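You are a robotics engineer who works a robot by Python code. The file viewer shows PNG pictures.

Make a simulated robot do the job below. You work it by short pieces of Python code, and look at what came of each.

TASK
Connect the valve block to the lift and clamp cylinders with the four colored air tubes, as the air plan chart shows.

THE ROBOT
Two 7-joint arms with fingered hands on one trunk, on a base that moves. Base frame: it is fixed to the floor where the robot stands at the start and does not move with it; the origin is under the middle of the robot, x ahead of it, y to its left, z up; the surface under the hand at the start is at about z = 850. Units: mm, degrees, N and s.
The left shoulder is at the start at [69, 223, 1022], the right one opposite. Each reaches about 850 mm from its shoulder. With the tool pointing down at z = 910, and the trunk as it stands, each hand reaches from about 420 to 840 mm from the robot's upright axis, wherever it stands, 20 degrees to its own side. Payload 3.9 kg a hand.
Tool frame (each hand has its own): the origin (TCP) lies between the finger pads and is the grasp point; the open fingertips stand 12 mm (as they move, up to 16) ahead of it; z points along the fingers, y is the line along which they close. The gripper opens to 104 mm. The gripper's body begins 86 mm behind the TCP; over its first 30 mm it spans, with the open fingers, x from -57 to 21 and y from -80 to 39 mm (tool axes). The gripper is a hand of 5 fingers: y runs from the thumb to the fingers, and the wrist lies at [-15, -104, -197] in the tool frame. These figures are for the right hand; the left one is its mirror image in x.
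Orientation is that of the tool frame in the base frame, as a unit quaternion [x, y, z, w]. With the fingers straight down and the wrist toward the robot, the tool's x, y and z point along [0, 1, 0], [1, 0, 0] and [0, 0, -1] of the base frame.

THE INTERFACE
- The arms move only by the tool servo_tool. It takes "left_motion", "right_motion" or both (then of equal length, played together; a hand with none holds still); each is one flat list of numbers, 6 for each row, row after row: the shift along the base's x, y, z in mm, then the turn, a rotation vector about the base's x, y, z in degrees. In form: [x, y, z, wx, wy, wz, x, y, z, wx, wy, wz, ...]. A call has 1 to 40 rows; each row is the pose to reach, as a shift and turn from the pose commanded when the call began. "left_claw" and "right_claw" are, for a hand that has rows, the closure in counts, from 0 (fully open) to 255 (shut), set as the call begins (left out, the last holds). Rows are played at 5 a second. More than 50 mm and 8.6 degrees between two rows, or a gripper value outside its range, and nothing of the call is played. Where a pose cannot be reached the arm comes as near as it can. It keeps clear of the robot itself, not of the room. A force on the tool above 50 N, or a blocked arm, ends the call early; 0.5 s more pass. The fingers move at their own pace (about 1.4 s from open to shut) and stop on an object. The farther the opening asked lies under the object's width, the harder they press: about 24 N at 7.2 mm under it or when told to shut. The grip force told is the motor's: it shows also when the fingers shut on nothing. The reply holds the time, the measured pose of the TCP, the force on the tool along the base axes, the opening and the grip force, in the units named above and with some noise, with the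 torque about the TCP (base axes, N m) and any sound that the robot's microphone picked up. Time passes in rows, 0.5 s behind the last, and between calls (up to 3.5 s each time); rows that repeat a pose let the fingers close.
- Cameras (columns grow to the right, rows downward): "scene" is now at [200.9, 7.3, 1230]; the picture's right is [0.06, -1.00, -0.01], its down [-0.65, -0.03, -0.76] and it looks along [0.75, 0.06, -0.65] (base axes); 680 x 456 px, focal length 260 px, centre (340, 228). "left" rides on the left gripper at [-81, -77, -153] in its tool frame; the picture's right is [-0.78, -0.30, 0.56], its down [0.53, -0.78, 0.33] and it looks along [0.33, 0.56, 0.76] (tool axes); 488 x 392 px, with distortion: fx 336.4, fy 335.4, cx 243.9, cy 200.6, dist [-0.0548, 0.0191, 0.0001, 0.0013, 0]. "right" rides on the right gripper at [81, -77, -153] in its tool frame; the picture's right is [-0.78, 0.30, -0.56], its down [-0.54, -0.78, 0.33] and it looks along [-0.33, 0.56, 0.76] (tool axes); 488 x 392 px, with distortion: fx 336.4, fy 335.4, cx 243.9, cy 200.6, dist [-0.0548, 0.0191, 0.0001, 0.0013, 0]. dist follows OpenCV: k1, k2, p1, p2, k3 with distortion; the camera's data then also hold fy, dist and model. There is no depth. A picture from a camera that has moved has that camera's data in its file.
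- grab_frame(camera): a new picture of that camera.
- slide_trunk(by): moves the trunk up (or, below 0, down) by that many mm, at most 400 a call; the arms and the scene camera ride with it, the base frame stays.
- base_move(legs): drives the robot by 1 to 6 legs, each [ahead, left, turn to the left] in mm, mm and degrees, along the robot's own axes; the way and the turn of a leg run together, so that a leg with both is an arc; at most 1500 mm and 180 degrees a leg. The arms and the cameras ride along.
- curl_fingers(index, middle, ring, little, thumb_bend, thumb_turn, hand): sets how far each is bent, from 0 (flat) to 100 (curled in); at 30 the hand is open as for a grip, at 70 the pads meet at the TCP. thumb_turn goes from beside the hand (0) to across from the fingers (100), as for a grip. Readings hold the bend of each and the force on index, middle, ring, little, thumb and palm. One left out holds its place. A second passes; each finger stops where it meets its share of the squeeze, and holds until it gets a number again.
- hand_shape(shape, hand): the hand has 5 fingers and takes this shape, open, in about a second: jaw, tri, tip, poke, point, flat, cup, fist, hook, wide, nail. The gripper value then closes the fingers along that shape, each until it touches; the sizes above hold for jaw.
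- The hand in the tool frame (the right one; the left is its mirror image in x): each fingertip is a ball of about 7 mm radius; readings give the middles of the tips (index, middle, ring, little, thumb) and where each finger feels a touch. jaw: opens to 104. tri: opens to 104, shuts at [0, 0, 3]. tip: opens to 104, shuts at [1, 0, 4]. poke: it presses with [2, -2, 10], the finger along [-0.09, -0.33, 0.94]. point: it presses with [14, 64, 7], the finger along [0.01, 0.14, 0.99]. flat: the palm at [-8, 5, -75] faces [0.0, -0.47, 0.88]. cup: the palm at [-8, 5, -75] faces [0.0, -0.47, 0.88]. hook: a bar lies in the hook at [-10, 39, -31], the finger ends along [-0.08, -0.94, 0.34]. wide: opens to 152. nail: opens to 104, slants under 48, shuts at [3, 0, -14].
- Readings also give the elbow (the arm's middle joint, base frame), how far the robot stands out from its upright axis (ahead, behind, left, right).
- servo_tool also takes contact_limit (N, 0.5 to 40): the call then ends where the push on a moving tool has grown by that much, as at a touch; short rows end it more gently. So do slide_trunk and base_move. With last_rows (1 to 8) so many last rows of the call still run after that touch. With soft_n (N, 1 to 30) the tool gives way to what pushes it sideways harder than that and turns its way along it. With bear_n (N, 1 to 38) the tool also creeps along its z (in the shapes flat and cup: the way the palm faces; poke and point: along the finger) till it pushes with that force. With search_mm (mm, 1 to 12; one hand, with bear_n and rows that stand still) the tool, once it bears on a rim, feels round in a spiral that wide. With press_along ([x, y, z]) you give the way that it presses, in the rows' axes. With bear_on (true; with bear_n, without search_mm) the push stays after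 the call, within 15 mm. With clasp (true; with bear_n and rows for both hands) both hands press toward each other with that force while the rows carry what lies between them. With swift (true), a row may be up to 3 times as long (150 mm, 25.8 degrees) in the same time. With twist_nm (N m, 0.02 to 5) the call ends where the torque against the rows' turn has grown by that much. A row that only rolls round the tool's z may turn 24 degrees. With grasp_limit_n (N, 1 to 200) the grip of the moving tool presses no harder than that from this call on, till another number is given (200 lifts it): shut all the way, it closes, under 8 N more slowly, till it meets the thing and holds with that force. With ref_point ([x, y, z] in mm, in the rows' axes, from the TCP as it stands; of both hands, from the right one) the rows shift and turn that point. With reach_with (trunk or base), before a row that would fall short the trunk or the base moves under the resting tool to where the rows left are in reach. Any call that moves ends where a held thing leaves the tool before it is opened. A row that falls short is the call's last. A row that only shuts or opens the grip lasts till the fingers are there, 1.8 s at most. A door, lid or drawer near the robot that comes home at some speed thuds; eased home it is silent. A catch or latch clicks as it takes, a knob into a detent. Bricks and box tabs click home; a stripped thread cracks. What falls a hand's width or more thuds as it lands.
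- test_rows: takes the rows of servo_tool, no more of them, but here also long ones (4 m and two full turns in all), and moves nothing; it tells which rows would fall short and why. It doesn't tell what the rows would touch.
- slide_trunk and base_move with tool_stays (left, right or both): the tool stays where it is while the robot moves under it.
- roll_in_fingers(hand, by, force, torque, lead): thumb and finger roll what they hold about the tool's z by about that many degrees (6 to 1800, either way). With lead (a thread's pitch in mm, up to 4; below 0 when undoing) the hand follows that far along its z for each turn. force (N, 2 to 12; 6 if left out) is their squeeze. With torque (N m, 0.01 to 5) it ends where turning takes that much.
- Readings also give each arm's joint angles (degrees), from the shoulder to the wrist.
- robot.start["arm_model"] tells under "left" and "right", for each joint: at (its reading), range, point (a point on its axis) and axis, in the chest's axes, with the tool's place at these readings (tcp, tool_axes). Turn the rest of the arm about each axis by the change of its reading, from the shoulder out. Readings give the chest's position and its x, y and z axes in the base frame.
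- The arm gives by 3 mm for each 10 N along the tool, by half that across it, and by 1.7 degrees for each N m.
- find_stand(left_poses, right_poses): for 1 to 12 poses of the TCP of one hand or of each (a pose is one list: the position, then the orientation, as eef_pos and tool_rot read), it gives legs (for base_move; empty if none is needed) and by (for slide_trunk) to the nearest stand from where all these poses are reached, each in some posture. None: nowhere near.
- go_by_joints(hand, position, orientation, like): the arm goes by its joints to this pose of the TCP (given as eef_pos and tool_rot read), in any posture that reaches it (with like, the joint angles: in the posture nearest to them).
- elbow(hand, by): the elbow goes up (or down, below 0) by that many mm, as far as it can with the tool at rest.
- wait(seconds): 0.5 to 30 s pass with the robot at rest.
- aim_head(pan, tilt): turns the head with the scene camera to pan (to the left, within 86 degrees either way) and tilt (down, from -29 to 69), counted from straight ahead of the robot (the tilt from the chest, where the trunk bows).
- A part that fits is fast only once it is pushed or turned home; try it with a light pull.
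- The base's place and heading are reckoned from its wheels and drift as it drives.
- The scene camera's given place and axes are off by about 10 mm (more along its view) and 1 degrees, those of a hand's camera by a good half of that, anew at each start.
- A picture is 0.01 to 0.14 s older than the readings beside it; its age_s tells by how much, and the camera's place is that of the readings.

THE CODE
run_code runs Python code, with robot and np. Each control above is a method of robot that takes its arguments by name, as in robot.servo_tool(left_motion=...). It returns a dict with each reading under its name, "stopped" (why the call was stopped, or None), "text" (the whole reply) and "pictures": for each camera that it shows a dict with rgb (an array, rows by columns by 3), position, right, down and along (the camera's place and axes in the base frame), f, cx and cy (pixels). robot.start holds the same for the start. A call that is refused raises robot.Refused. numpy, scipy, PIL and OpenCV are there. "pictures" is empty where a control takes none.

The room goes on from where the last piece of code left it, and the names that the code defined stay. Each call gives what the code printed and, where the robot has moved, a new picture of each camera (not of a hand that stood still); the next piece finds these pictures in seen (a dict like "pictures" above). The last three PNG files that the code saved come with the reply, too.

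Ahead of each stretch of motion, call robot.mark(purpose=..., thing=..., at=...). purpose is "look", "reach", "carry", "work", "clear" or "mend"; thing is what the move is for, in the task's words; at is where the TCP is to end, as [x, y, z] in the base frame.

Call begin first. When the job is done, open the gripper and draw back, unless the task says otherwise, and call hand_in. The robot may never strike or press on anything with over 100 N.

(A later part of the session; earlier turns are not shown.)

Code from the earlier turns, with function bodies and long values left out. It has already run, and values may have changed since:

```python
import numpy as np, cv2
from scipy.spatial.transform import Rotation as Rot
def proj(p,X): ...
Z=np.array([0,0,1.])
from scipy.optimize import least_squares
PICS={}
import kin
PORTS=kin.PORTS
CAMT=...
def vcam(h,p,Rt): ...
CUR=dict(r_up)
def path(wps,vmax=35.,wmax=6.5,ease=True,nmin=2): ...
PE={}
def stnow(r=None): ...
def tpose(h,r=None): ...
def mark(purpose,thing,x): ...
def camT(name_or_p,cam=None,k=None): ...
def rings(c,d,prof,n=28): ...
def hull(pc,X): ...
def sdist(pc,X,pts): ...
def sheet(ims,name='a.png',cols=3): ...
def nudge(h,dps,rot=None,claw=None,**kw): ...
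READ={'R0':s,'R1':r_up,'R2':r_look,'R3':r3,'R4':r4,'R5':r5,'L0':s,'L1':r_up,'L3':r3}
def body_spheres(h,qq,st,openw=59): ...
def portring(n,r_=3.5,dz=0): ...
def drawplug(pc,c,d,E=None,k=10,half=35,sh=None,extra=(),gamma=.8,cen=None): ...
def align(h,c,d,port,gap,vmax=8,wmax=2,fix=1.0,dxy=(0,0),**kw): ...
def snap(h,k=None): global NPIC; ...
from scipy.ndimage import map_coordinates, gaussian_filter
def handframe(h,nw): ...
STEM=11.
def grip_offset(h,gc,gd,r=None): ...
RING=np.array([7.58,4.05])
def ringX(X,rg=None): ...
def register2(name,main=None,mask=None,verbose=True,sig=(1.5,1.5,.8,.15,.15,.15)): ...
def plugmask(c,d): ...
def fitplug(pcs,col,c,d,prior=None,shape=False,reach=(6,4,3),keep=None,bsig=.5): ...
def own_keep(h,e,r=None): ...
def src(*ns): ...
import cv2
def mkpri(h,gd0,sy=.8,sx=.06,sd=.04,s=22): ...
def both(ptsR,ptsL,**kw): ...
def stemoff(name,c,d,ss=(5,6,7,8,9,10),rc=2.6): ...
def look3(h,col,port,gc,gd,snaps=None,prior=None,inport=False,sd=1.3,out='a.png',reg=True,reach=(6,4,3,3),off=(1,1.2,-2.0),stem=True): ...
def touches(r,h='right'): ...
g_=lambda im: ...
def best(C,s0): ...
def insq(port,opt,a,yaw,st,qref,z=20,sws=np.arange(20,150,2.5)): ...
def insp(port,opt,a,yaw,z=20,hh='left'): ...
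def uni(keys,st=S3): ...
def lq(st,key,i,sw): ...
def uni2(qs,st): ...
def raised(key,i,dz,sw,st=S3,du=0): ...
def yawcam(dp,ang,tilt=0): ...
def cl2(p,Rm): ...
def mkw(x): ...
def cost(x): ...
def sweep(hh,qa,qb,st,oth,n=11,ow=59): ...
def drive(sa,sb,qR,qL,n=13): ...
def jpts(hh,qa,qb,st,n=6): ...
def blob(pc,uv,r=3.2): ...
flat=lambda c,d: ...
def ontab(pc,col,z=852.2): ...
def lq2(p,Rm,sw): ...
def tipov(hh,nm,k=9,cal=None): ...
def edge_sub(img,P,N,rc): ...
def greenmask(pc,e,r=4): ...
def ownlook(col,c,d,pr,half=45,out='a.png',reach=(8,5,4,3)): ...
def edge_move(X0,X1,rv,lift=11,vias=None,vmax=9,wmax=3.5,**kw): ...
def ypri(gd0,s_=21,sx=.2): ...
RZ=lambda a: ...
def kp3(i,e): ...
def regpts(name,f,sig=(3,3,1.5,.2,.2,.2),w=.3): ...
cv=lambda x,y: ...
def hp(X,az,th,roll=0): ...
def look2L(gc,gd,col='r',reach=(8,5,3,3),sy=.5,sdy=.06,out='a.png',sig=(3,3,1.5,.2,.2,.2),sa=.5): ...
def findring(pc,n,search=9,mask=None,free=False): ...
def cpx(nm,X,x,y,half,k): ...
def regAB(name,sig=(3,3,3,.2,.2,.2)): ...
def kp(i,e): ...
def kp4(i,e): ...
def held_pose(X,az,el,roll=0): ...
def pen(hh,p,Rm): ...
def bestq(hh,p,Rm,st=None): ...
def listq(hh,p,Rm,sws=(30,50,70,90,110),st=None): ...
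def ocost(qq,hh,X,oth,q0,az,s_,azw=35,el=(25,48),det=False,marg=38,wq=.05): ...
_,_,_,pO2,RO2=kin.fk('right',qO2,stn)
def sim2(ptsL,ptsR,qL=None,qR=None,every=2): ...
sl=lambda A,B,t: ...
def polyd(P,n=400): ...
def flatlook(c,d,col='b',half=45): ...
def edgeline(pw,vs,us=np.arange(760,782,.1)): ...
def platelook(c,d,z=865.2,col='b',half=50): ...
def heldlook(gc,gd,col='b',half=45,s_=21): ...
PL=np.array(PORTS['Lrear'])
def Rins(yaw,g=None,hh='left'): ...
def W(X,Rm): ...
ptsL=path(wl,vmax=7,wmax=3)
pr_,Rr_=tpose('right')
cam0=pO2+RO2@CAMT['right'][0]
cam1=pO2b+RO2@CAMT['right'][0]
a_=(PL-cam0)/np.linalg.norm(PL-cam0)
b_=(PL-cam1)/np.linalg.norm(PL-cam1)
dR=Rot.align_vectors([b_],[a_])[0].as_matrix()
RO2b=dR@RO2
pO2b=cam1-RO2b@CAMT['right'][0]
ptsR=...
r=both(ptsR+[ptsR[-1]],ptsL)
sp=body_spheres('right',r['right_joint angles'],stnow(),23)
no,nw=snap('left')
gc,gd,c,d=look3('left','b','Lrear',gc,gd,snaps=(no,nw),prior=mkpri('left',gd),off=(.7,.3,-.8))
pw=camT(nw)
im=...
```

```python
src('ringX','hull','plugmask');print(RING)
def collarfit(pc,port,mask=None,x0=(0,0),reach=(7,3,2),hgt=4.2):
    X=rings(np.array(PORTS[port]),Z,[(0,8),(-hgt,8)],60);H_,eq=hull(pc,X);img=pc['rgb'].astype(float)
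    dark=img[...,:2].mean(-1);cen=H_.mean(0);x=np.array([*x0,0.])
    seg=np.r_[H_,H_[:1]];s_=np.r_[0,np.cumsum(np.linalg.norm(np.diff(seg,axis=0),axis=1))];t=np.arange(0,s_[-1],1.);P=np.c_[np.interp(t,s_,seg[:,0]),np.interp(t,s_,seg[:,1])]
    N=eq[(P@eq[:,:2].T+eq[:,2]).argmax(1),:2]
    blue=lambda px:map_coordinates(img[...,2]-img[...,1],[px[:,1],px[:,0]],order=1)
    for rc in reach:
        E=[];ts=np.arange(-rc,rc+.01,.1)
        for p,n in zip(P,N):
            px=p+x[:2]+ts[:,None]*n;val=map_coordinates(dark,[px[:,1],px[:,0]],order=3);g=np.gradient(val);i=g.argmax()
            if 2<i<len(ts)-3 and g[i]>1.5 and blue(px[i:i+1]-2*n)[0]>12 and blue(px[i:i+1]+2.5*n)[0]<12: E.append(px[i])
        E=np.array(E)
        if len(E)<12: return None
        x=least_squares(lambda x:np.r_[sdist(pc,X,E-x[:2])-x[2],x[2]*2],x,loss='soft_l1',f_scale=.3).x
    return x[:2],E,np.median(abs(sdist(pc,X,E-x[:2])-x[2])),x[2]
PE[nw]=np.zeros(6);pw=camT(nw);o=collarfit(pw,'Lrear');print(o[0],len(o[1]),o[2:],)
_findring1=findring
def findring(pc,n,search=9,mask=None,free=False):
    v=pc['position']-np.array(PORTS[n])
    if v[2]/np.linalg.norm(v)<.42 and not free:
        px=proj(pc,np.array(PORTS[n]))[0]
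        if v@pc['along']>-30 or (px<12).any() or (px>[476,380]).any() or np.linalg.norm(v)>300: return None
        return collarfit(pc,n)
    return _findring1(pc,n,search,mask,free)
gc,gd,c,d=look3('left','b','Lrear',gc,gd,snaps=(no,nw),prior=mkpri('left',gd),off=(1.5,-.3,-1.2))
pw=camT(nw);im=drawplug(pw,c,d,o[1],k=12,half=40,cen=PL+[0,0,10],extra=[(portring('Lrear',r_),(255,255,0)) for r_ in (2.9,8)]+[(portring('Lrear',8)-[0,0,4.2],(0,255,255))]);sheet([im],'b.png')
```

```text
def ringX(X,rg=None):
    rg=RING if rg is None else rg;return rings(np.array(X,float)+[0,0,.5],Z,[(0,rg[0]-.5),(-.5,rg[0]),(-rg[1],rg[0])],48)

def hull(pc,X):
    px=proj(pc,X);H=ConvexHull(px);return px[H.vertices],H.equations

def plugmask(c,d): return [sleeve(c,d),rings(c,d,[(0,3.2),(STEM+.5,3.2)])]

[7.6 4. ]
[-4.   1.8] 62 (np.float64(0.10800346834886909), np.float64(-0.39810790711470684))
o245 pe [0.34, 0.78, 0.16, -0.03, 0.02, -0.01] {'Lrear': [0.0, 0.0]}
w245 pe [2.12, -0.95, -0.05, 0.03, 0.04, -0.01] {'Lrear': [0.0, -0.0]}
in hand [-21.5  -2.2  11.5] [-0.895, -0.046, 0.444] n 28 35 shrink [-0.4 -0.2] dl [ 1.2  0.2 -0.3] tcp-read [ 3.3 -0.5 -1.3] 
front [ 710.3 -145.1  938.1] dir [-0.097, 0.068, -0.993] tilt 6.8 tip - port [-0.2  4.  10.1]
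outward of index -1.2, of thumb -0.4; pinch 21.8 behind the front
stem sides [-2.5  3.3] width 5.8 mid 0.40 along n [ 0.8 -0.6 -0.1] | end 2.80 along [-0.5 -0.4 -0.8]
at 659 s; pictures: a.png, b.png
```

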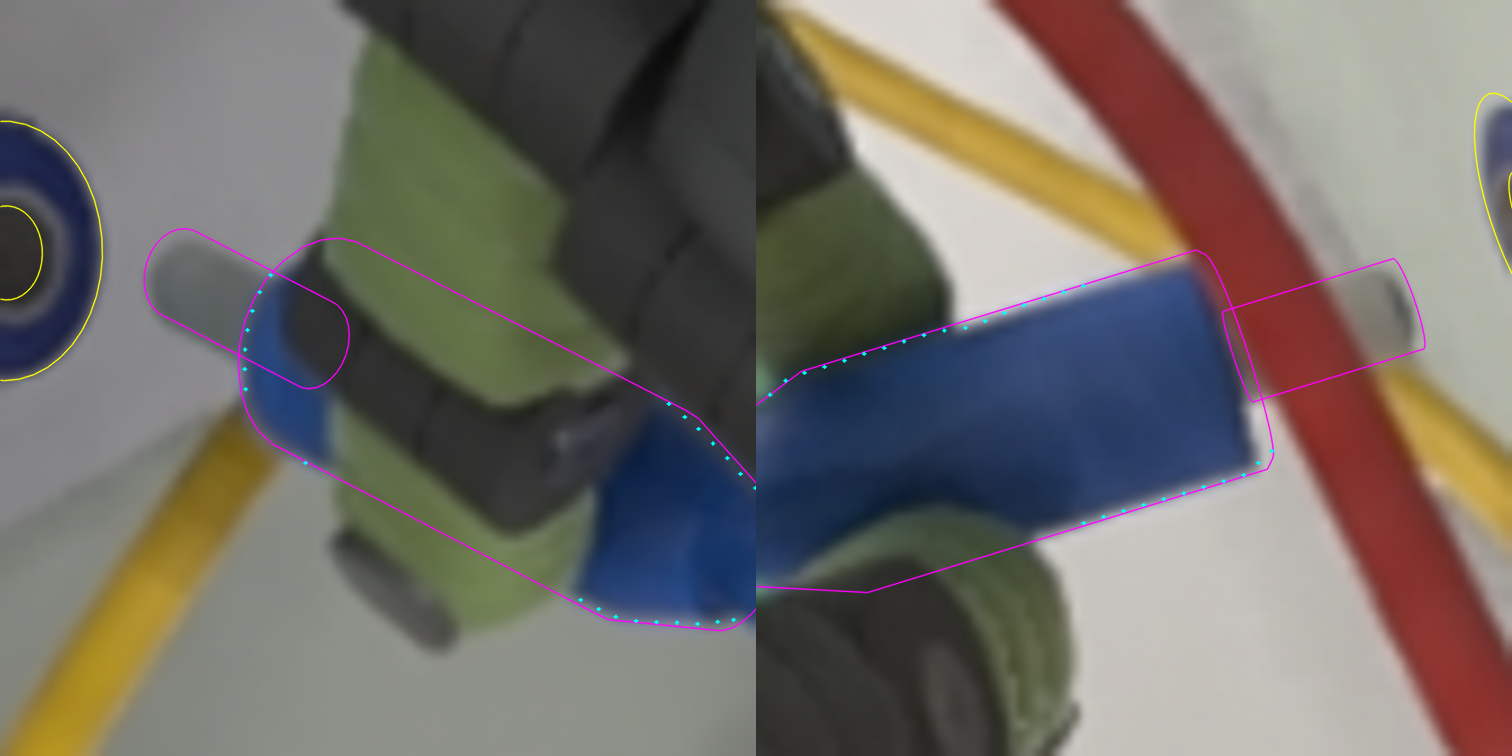

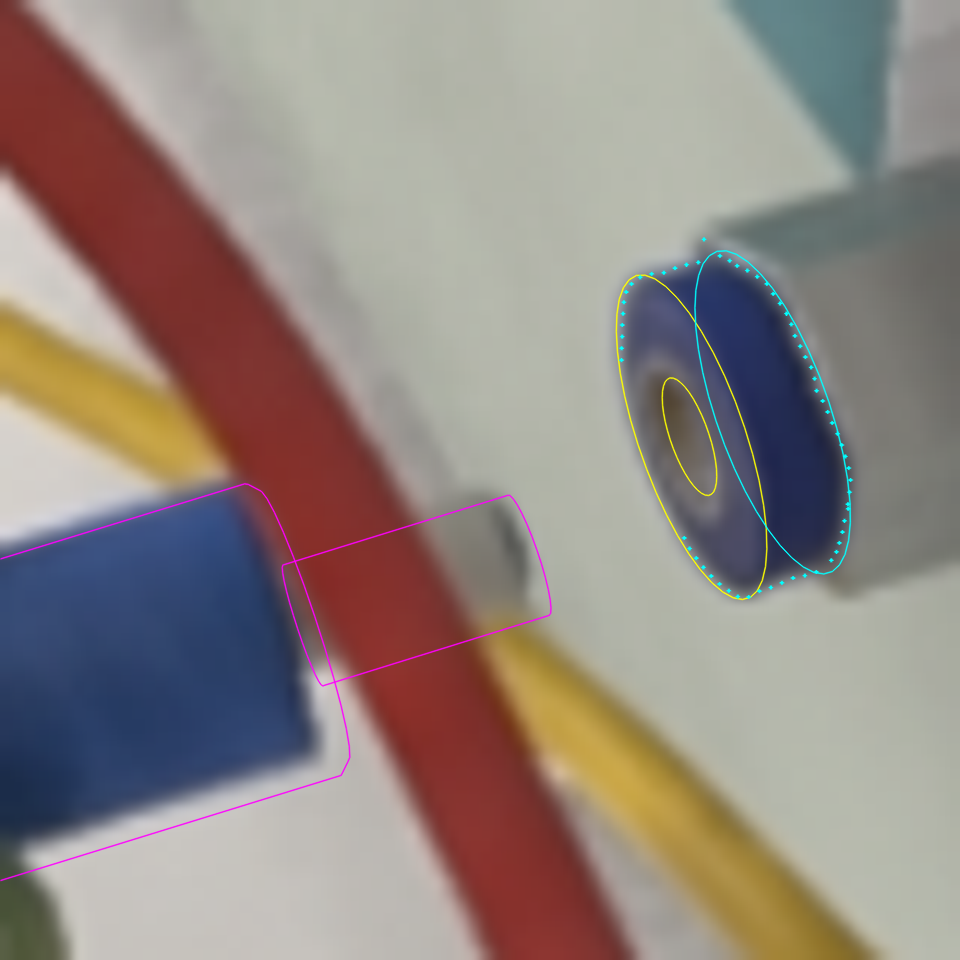

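```python
def look4(h,col,port,gc,gd,snaps=None,out='a.png',reach=(6,4,3,3),sdy=.05,extra=None):
    no,nw=snaps or snap(h);P_=np.array(PORTS[port]);rr=READ[nw];f=np.array(rr[h+'_fingertips'])
    p_,Rm=handframe(h,nw)
    for n in (no,nw): register2(n,port,plugmask(p_+Rm@gc,Rm@gd))
    p_,Rm=handframe(h,nw);po,pw=camT(no),camT(nw);ft=p_+f@Rm.T;gd0=np.array(gd,float)
    def kp(i,e):
        pc=(po,pw)[i];ok=greenmask(pc,e,1)&(sdist(pc,ringX(P_),e)>1.5)
        if i==1: return ok&own_keep(h,e,rr)
        m=(ft[0]+ft[4])/2;v=po['position']-m;v/=np.linalg.norm(v)
        for j,rad in ((0,8.5),(4,10)):
            k_=(ft[j]-m)@v/np.linalg.norm(ft[j]-m)
            if k_>-.45: ok&=np.linalg.norm(e-proj(po,ft[j])[0],axis=1)>(rad if k_>.35 else 7)*po['f']/np.linalg.norm(ft[j]-po['position'])
        if extra is not None: ok&=extra(e)
        return ok
    c,d,sh,E,inf=fitplug([po,pw],col,p_+Rm@gc,Rm@gd,reach=reach,keep=kp,prior=lambda c,d:[((d@Rm)[1]-gd0[1])/sdy*.3,((d@Rm)[2]-gd0[2])/.1*.3])
    gc,gd=(c-p_)@Rm,d@Rm
    print('in hand',gc,gd.round(3).tolist(),'a %.1f'%np.degrees(np.arctan2(gd[2],abs(gd[0]))),inf,'tcp-read',p_-tpose(h,rr)[0],'\nfront',c,'dir',d.round(3).tolist(),'tilt %.1f'%np.degrees(np.arccos(-d[2])),'tip - port',(c+STEM*d-P_).round(2).tolist());grip_offset(h,gc,gd,rr)
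    if (c+STEM*d-P_)[2]>0: stemoff(no,c,d);stemoff(nw,c,d,ss=(8,9,10))
    sheet([drawplug(pc,c,d,e,k=10,half=48,cen=c-2*d,extra=[(portring(port,r_),(255,255,0)) for r_ in (2.9,8)]) for pc,e in zip((po,pw),E)],out);return gc,gd,c,d
gc,gd,c,d=look4('left','b','Lrear',gc+[1,0,1.5],gd,snaps=(no,nw))
```

```text
o245 pe [0.34, 0.78, 0.16, -0.03, 0.02, -0.01] {'Lrear': [0.0, 0.0]}
w245 pe [2.12, -0.95, -0.05, 0.03, 0.04, -0.01] {'Lrear': [0.0, -0.0]}
in hand [-20.7  -1.9  12.1] [-0.894, -0.046, 0.447] a 26.6 [(28, -0.51, 0.19), (35, -0.21, 0.07)] tcp-read [ 2.1 -0.7 -1. ] 
front [ 709.8 -145.8  938.7] dir [-0.094, 0.067, -0.993] tilt 6.6 tip - port [-0.63, 3.24, 10.66]
outward of index -0.4, of thumb 0.4; pinch 21.4 behind the front
stem sides [-2.6  3.2] width 5.8 mid 0.30 along n [ 0.8 -0.6 -0.1] | end 2.70 along [-0.5 -0.4 -0.8]
stem sides [-3.4  2.7] width 6.1 mid -0.35 along n [-0.6 -0.8  0. ] | end 0.20 along [-0.2  0.1 -1. ]
at 659 s; pictures: a.png
```

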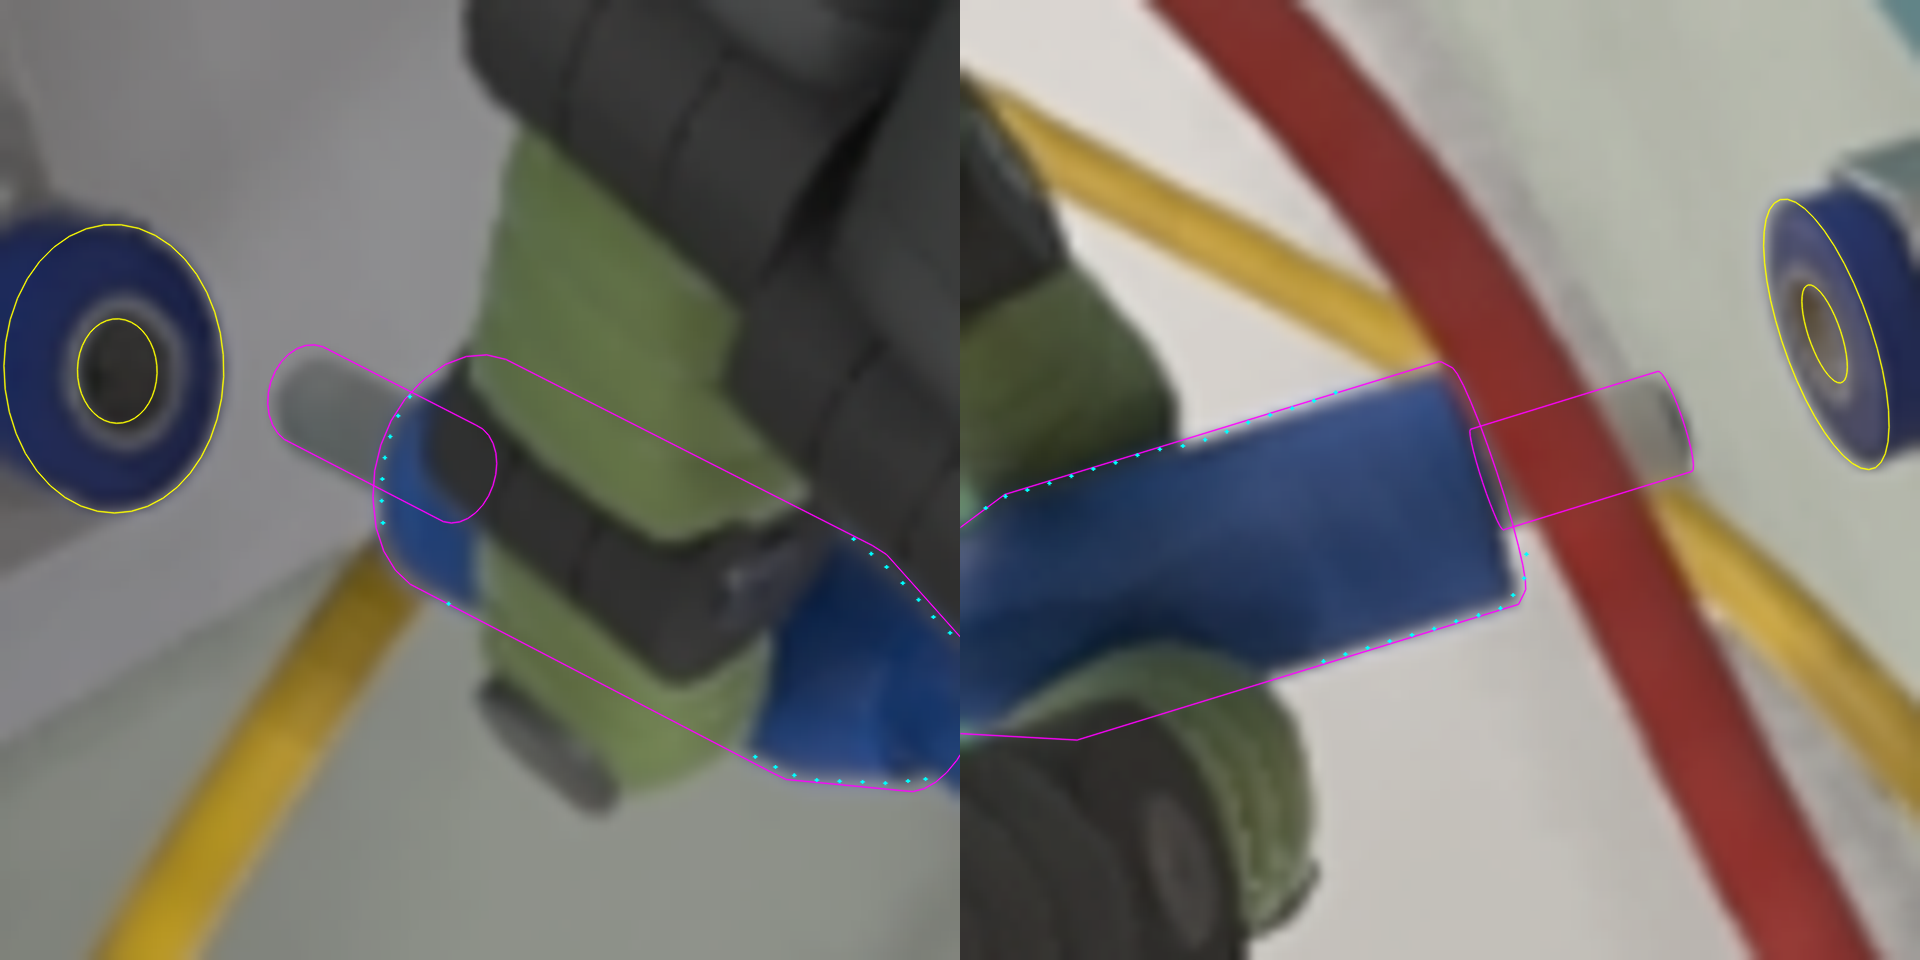

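```python
c_=c+[.35,.05,0]
cN,dN=align('left',c_,d,'Lrear',3.2,vmax=4,wmax=2,fix=.9)
print(CUR['left_fingertips'],touches(CUR,'left'))
gc,gd,c,d=look4('left','b','Lrear',gc,gd)
```

```text
t 660.3 stopped: None | trunk [-383.0, 8.0] chest [ 132.3  -47.5 1270.7]
left T [ 705.9 -148.5  956.7] F(t) [-0.1 -0.1  0. ] Tq [0.0, 0.05, 0.04] w 8.5 gf 11.6 ff [10.9, 0.0, 0.0, 0.0, 10.7, 0.0] 
    q [17.7, 59.6, -45.5, 116.4, -6.8, -27.8, -5.2] sw 77 clear 48
  >> left_touch : [[-2.0, 6.1, 4.0], None, None, None, [-1.2, -7.9, 3.3]]
  >> left joints allow a turn about the tool's z of : [210.0, -60.0]
[[-1.9, 10.1, 3.2], [7.2, -2.6, -58.9], [25.4, -4.7, -65.3], [37.0, -6.0, -70.8], [-1.2, -12.9, 1.9]] [[[-2.0, 6.1, 4.0], None, None, None, [-1.2, -7.9, 3.3]]]
o246 pe [0.5, 0.76, 0.19, -0.03, 0.03, -0.01] {'Lrear': [0.0, 0.0]}
w246 pe [2.07, 0.26, -0.09, -0.01, 0.04, -0.0] {'Lrear': [0.0, 0.0]}
in hand [-20.1  -1.8  12.1] [-0.888, -0.044, 0.457] a 27.2 [(32, -0.28, 0.12), (40, -0.25, 0.11)] tcp-read [ 1.5 -0.4 -2. ] 
front [ 709.1 -148.5  931.2] dir [-0.0, 0.001, -1.0] tilt 0.1 tip - port [-0.28, -0.18, 3.05]
outward of index -0.4, of thumb 0.5; pinch 20.9 behind the front
stem sides [-3.   5.5] width 8.5 mid 1.25 along n [ 0.8 -0.6 -0. ] | end 1.40 along [-0.4 -0.5 -0.8]
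stem sides [-3.   2.8] width 5.8 mid -0.10 along n [-0.6 -0.8 -0. ] | end 0.60 along [-0.1  0.1 -1. ]
at 660 s; pictures: scene, left, a.png
```

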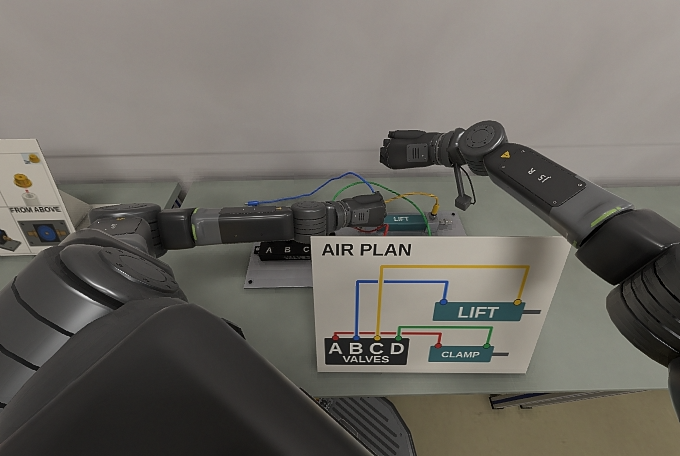

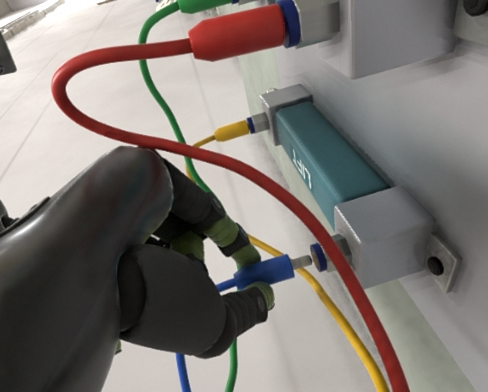

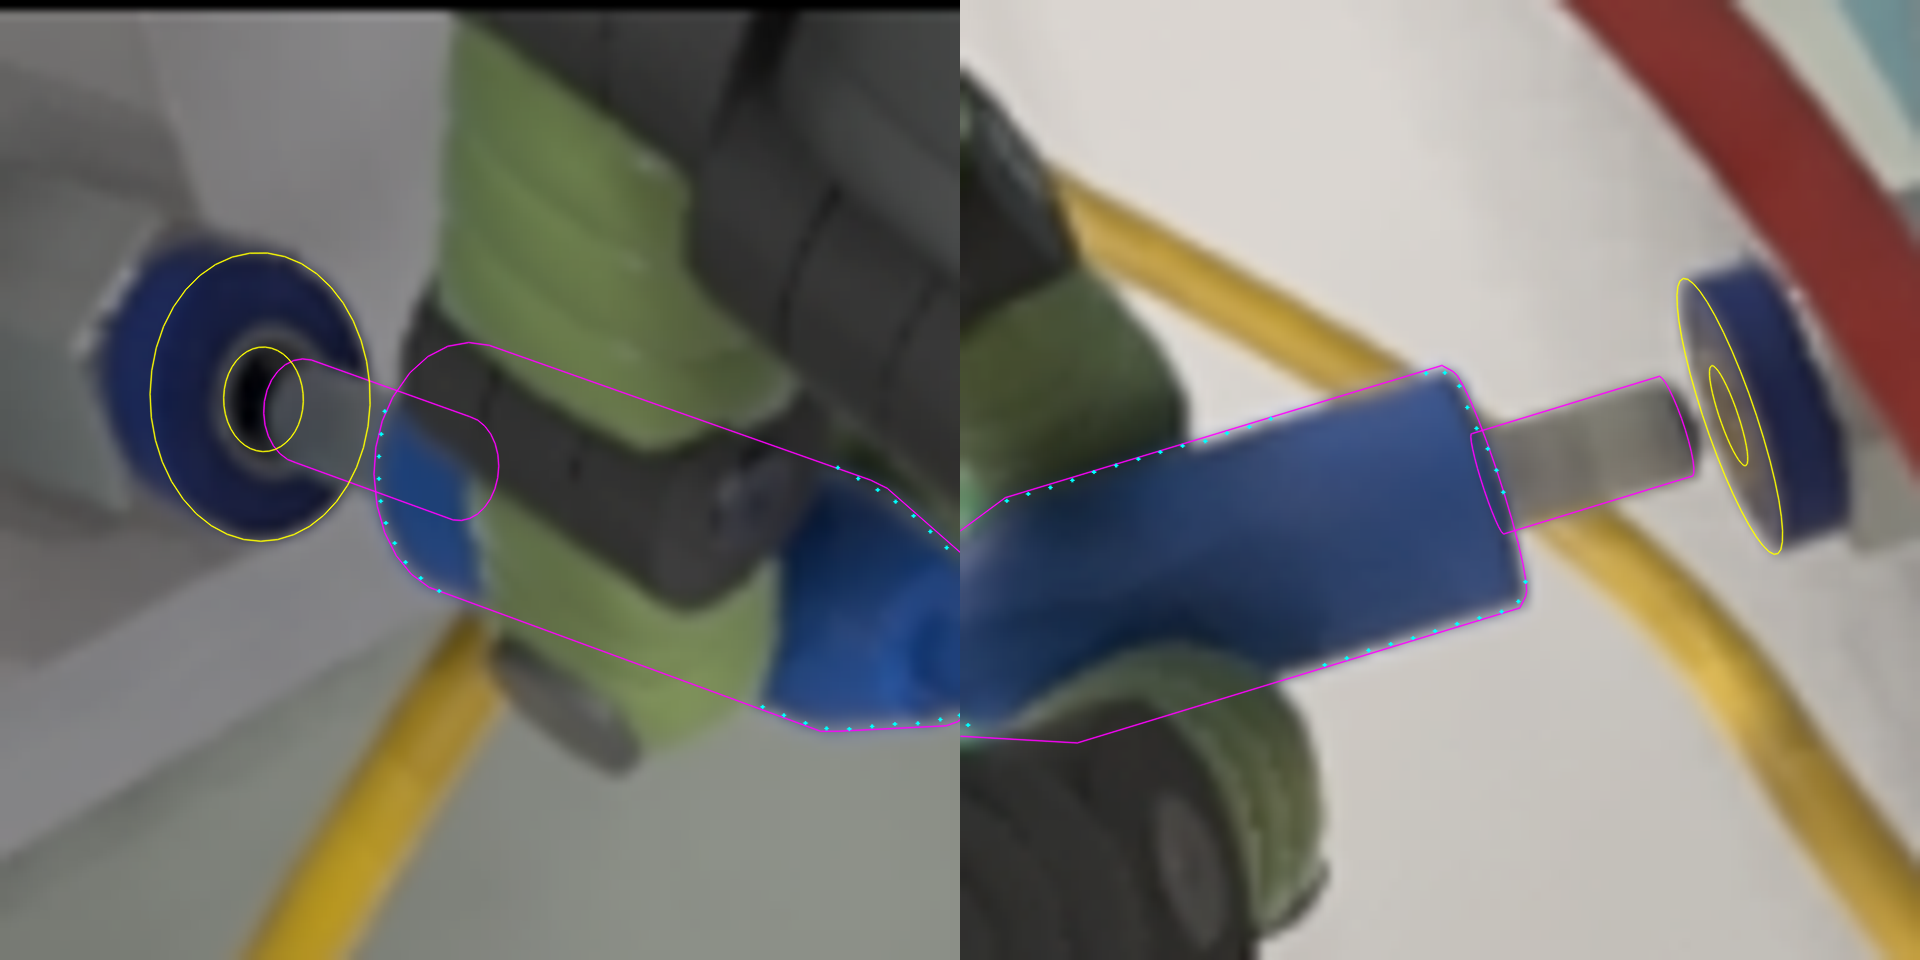

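```python
mark('work','blue air tube: push into the lift cylinder rear port',PL+[0,0,22])
z0=tpose('left')[0][2]
r=nudge('left',[[.25,.15,-z] for z in (1.5,3,4.5,6,7.5,9,10.5,12)],contact_limit=5)
print('sank',z0-tpose('left')[0][2],r['left_fingertips'],touches(r,'left'))
gc,gd,c,d=look4('left','b','Lrear',gc,gd)
```

```text
t 662.1 stopped: None | trunk [-383.0, 8.0] chest [ 130.6  -49.3 1270.1]
left T [ 705.2 -150.1  949.1] F(t) [ 0.3 -1.1  4.5] Tq [-0.07, 0.02, -0.02] w 8.5 gf 12.3 ff [11.3, 0.1, 0.0, 0.0, 11.0, 0.0] 
    q [16.4, 58.6, -44.9, 115.4, -8.5, -26.9, -4.9] sw 77 clear 50
  >> left_touch : [[-1.6, 6.0, 3.8], None, None, None, [-0.2, -6.8, 3.3]]
  >> left joints allow a turn about the tool's z of : [210.0, -60.0]
sank 7.600000000000023 [[-1.4, 10.2, 3.8], [7.2, -2.6, -58.9], [25.4, -4.7, -65.3], [37.0, -6.0, -70.8], [0.9, -11.9, 2.6]] [[[-1.6, 6.0, 3.8], None, None, None, [-0.2, -6.8, 3.3]]]
o247 pe [1.83, 1.9, 0.42, -0.07, 0.08, -0.01] {'Lrear': [0.0, 0.0]}
w247 pe [2.25, -0.31, -0.05, 0.01, 0.04, -0.01] {'Lrear': [0.0, -0.0]}
in hand [-18.7  -2.7  11.7] [-0.874, -0.088, 0.477] a 28.6 [(23, -0.21, 0.07), (34, -0.24, 0.07)] tcp-read [ 1.5  0.  -1.7] 
front [ 709.  -149.   925.3] dir [0.038, 0.035, -0.999] tilt 3.0 tip - port [-0.01, -0.26, -2.83]
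outward of index -1.3, of thumb -1.3; pinch 20.4 behind the front
at 662 s; pictures: scene, left, a.png
```

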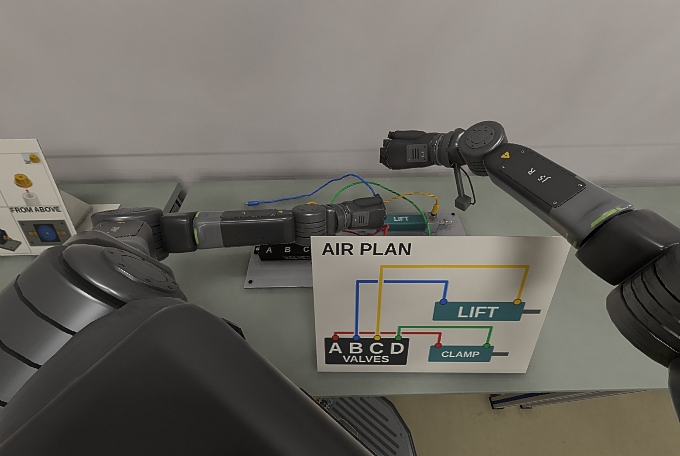

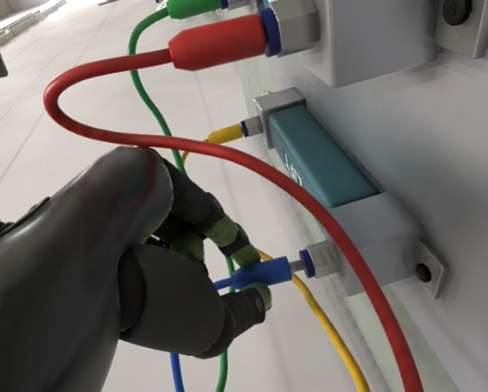

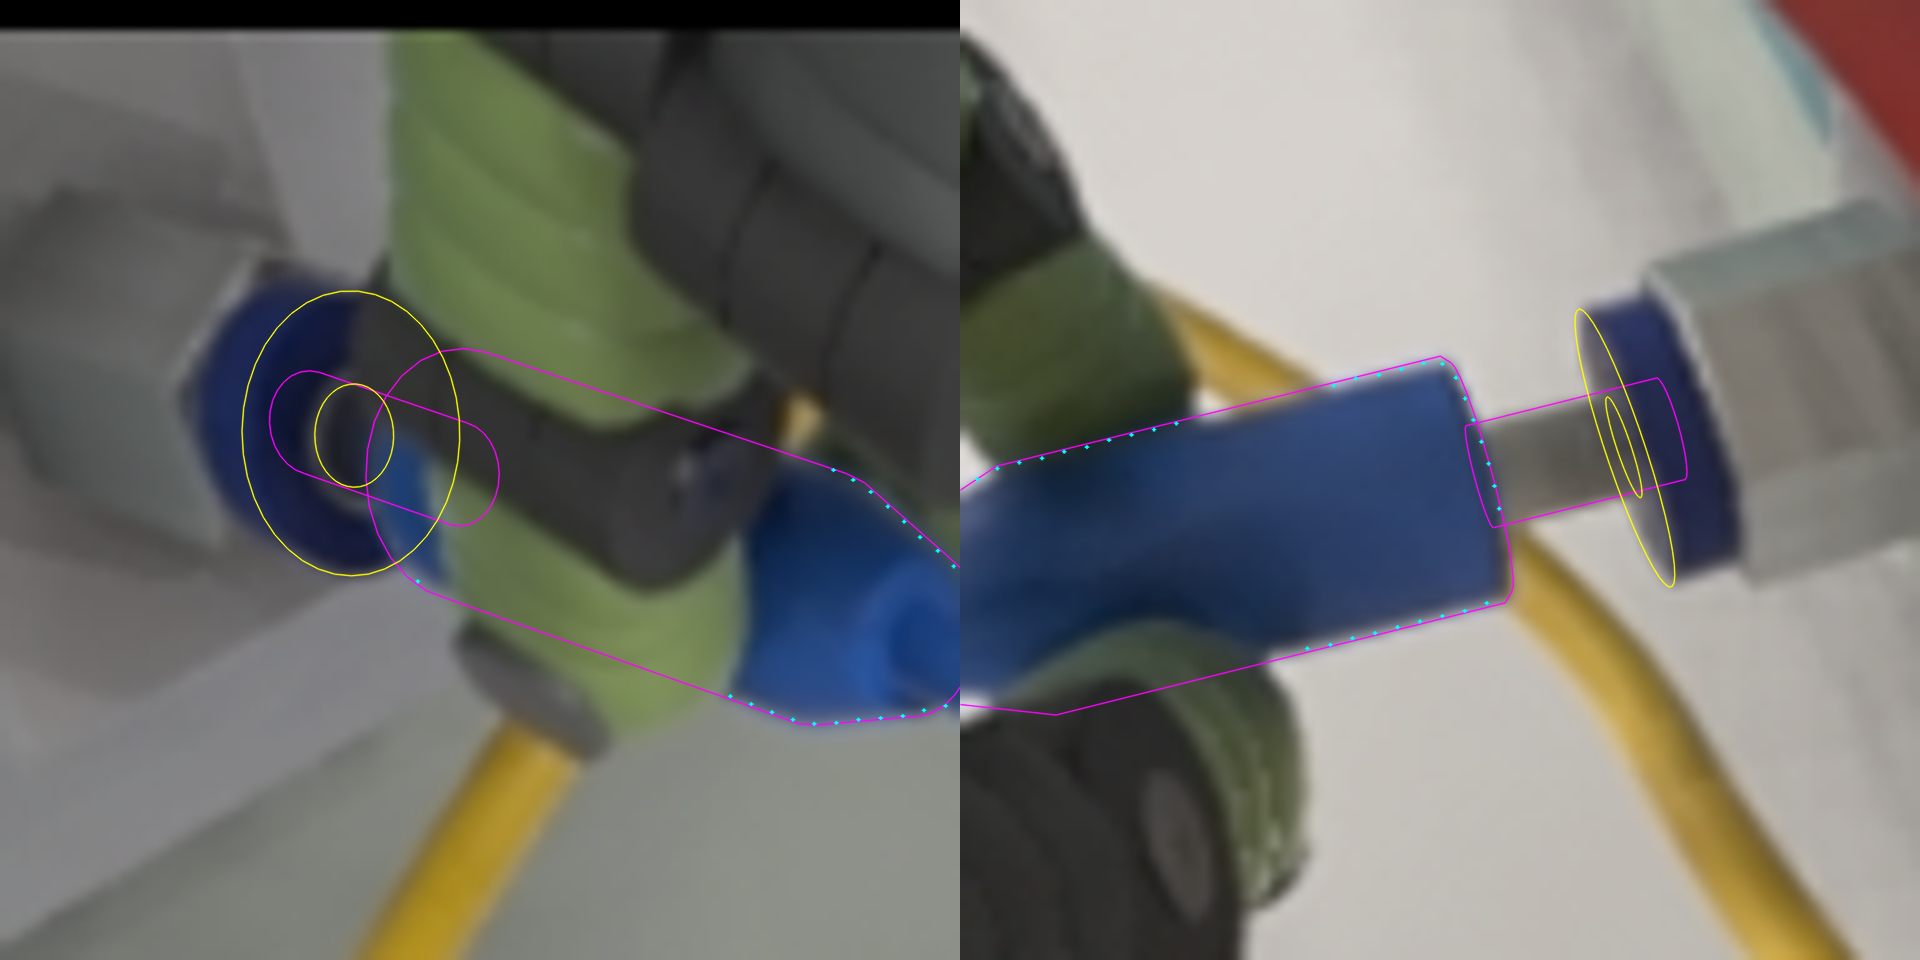

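```python
r=nudge('left',[[.5,.6,-1],[.9,1.2,-2.5]]+[[.9,1.3,-z] for z in (4,5.5,7,8.5,10,11,11,11)],grasp_limit_n=200,claw=255)
print('sank',z0-tpose('left')[0][2],r['left_fingertips'],touches(r,'left'))
gc,gd,c,d=look4('left','b','Lrear',gc,gd)
```

```text
t 664.3 stopped: None | trunk [-383.0, 8.0] chest [ 129.7  -48.8 1270.9]
left T [ 705.2 -148.8  941.8] F(t) [-0.1 -2.6 13.6] Tq [-0.11, 0.0, 0.04] w 6.9 gf 23.7 ff [24.1, 0.0, 0.0, 0.1, 22.2, 0.0] 
    q [14.9, 57.7, -43.8, 114.0, -10.5, -25.1, -4.3] sw 76 clear 55
  >> left_mean force : [-0.45, -2.68, 13.69]
  >> left_touch : [[0.4, 6.6, 4.3], None, None, None, [1.8, -5.5, 2.0]]
  >> right_mean force : [-0.04, -0.02, 0.01]
  >> left joints allow a turn about the tool's z of : [210.0, -60.0]
sank 14.900000000000091 [[-1.4, 10.2, 3.8], [7.2, -2.6, -58.9], [25.4, -4.7, -65.3], [37.0, -6.0, -70.8], [3.0, -10.5, 1.7]] [[[0.4, 6.6, 4.3], None, None, None, [1.8, -5.5, 2.0]]]
o248 pe [1.43, 1.08, 0.34, -0.05, 0.06, -0.0] {'Lrear': [0.0, 0.0]}
w248 pe [2.36, -0.09, -0.05, 0.0, 0.04, -0.01] {'Lrear': [0.0, -0.0]}
in hand [-16.3  -1.5  11.5] [-0.885, -0.093, 0.456] a 27.3 [(26, -0.28, 0.09), (37, -0.23, 0.1)] tcp-read [ 1.6 -0.2 -0.4] 
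front [ 709.9 -149.3  921.6] dir [0.024, 0.039, -0.999] tilt 2.6 tip - port [0.73, -0.55, -6.48]
outward of index 0.1, of thumb -0.0; pinch 19.2 behind the front
at 664 s; pictures: scene, left, a.png
```

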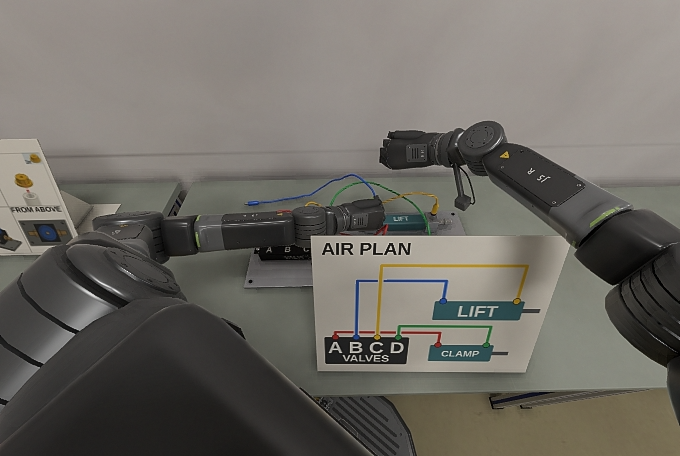

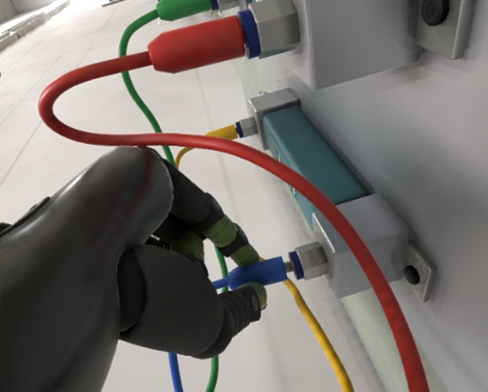

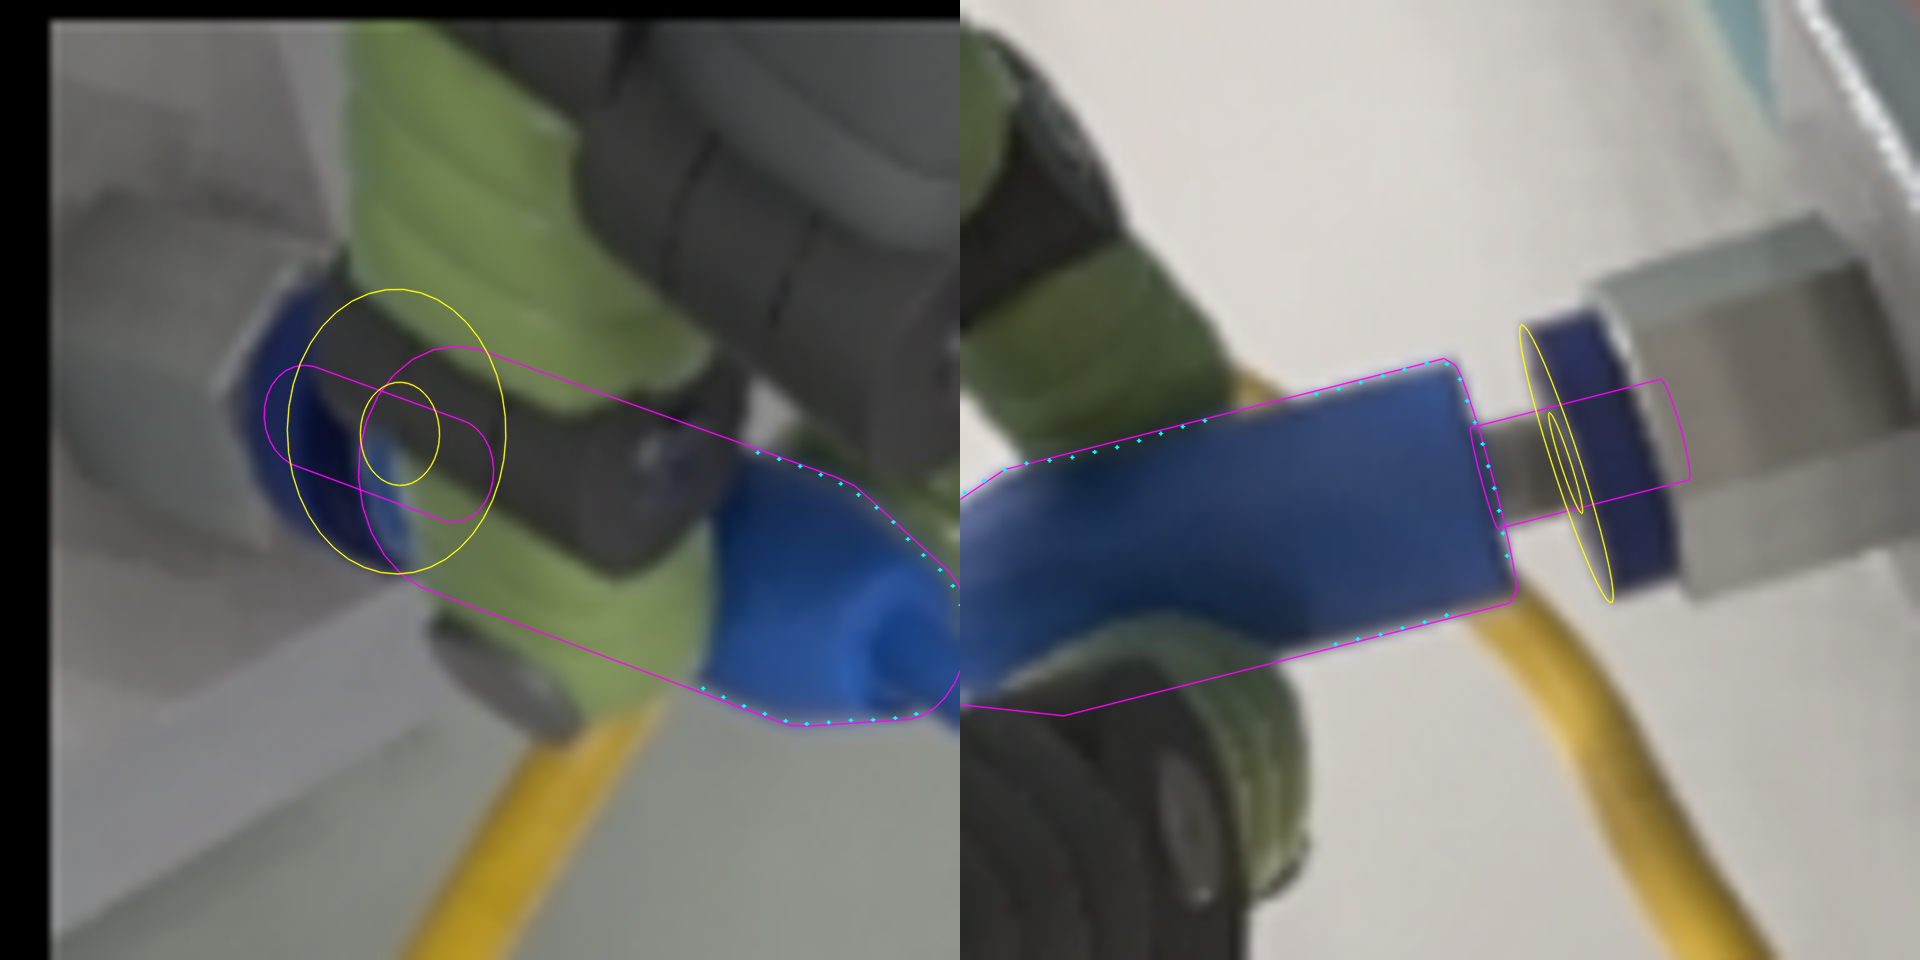

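```python
r=nudge('left',[[.2,.6,-1.5],[.4,1.1,-3]]+[[.4,1.3,-z] for z in (4.5,6,7.5,9,10,11)],contact_limit=12)
print('sank',z0-tpose('left')[0][2],r['left_fingertips'],touches(r,'left'),r.get('heard'))
gc,gd,c,d=look4('left','b','Lrear',gc,gd)
```

```text
t 666.2 stopped: None | trunk [-383.0, 8.0] chest [ 128.6  -48.  1270.7]
left T [ 703.6 -149.9  934.5] F(t) [-0.5 -1.9 18.8] Tq [-0.16, -0.04, 0.01] w 6.6 gf 24.0 ff [23.9, 0.0, 0.0, 0.0, 23.6, 0.1] 
    q [14.7, 57.4, -44.8, 112.8, -13.8, -24.0, -1.7] sw 76 clear 58
  >> left_touch : [[0.4, 7.1, 4.8], None, None, None, [4.9, -6.1, 2.1]]
  >> left joints allow a turn about the tool's z of : [220.0, -60.0]
  >> heard : snap
sank 22.200000000000045 [[-1.4, 10.2, 3.8], [7.2, -2.6, -58.9], [25.4, -4.7, -65.3], [37.0, -6.0, -70.8], [6.4, -10.9, 2.4]] [[[0.4, 7.1, 4.8], None, None, None, [4.9, -6.1, 2.1]]] snap
o249 no ports
w249 pe [2.23, 0.38, -0.06, -0.01, 0.04, -0.01] {'Lrear': [0.0, 0.0]}
in hand [-13.8  -1.7  10.4] [-0.883, -0.115, 0.454] a 27.2 [(26, -0.27, 0.12), (32, -0.24, 0.16)] tcp-read [ 2.9  1.  -1. ] 
front [ 709.8 -148.9  916.5] dir [0.032, 0.057, -0.998] tilt 3.8 tip - port [0.76, 0.04, -11.56]
outward of index 0.3, of thumb -2.0; pinch 17.8 behind the front
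at 666 s; pictures: scene, left, a.png
```

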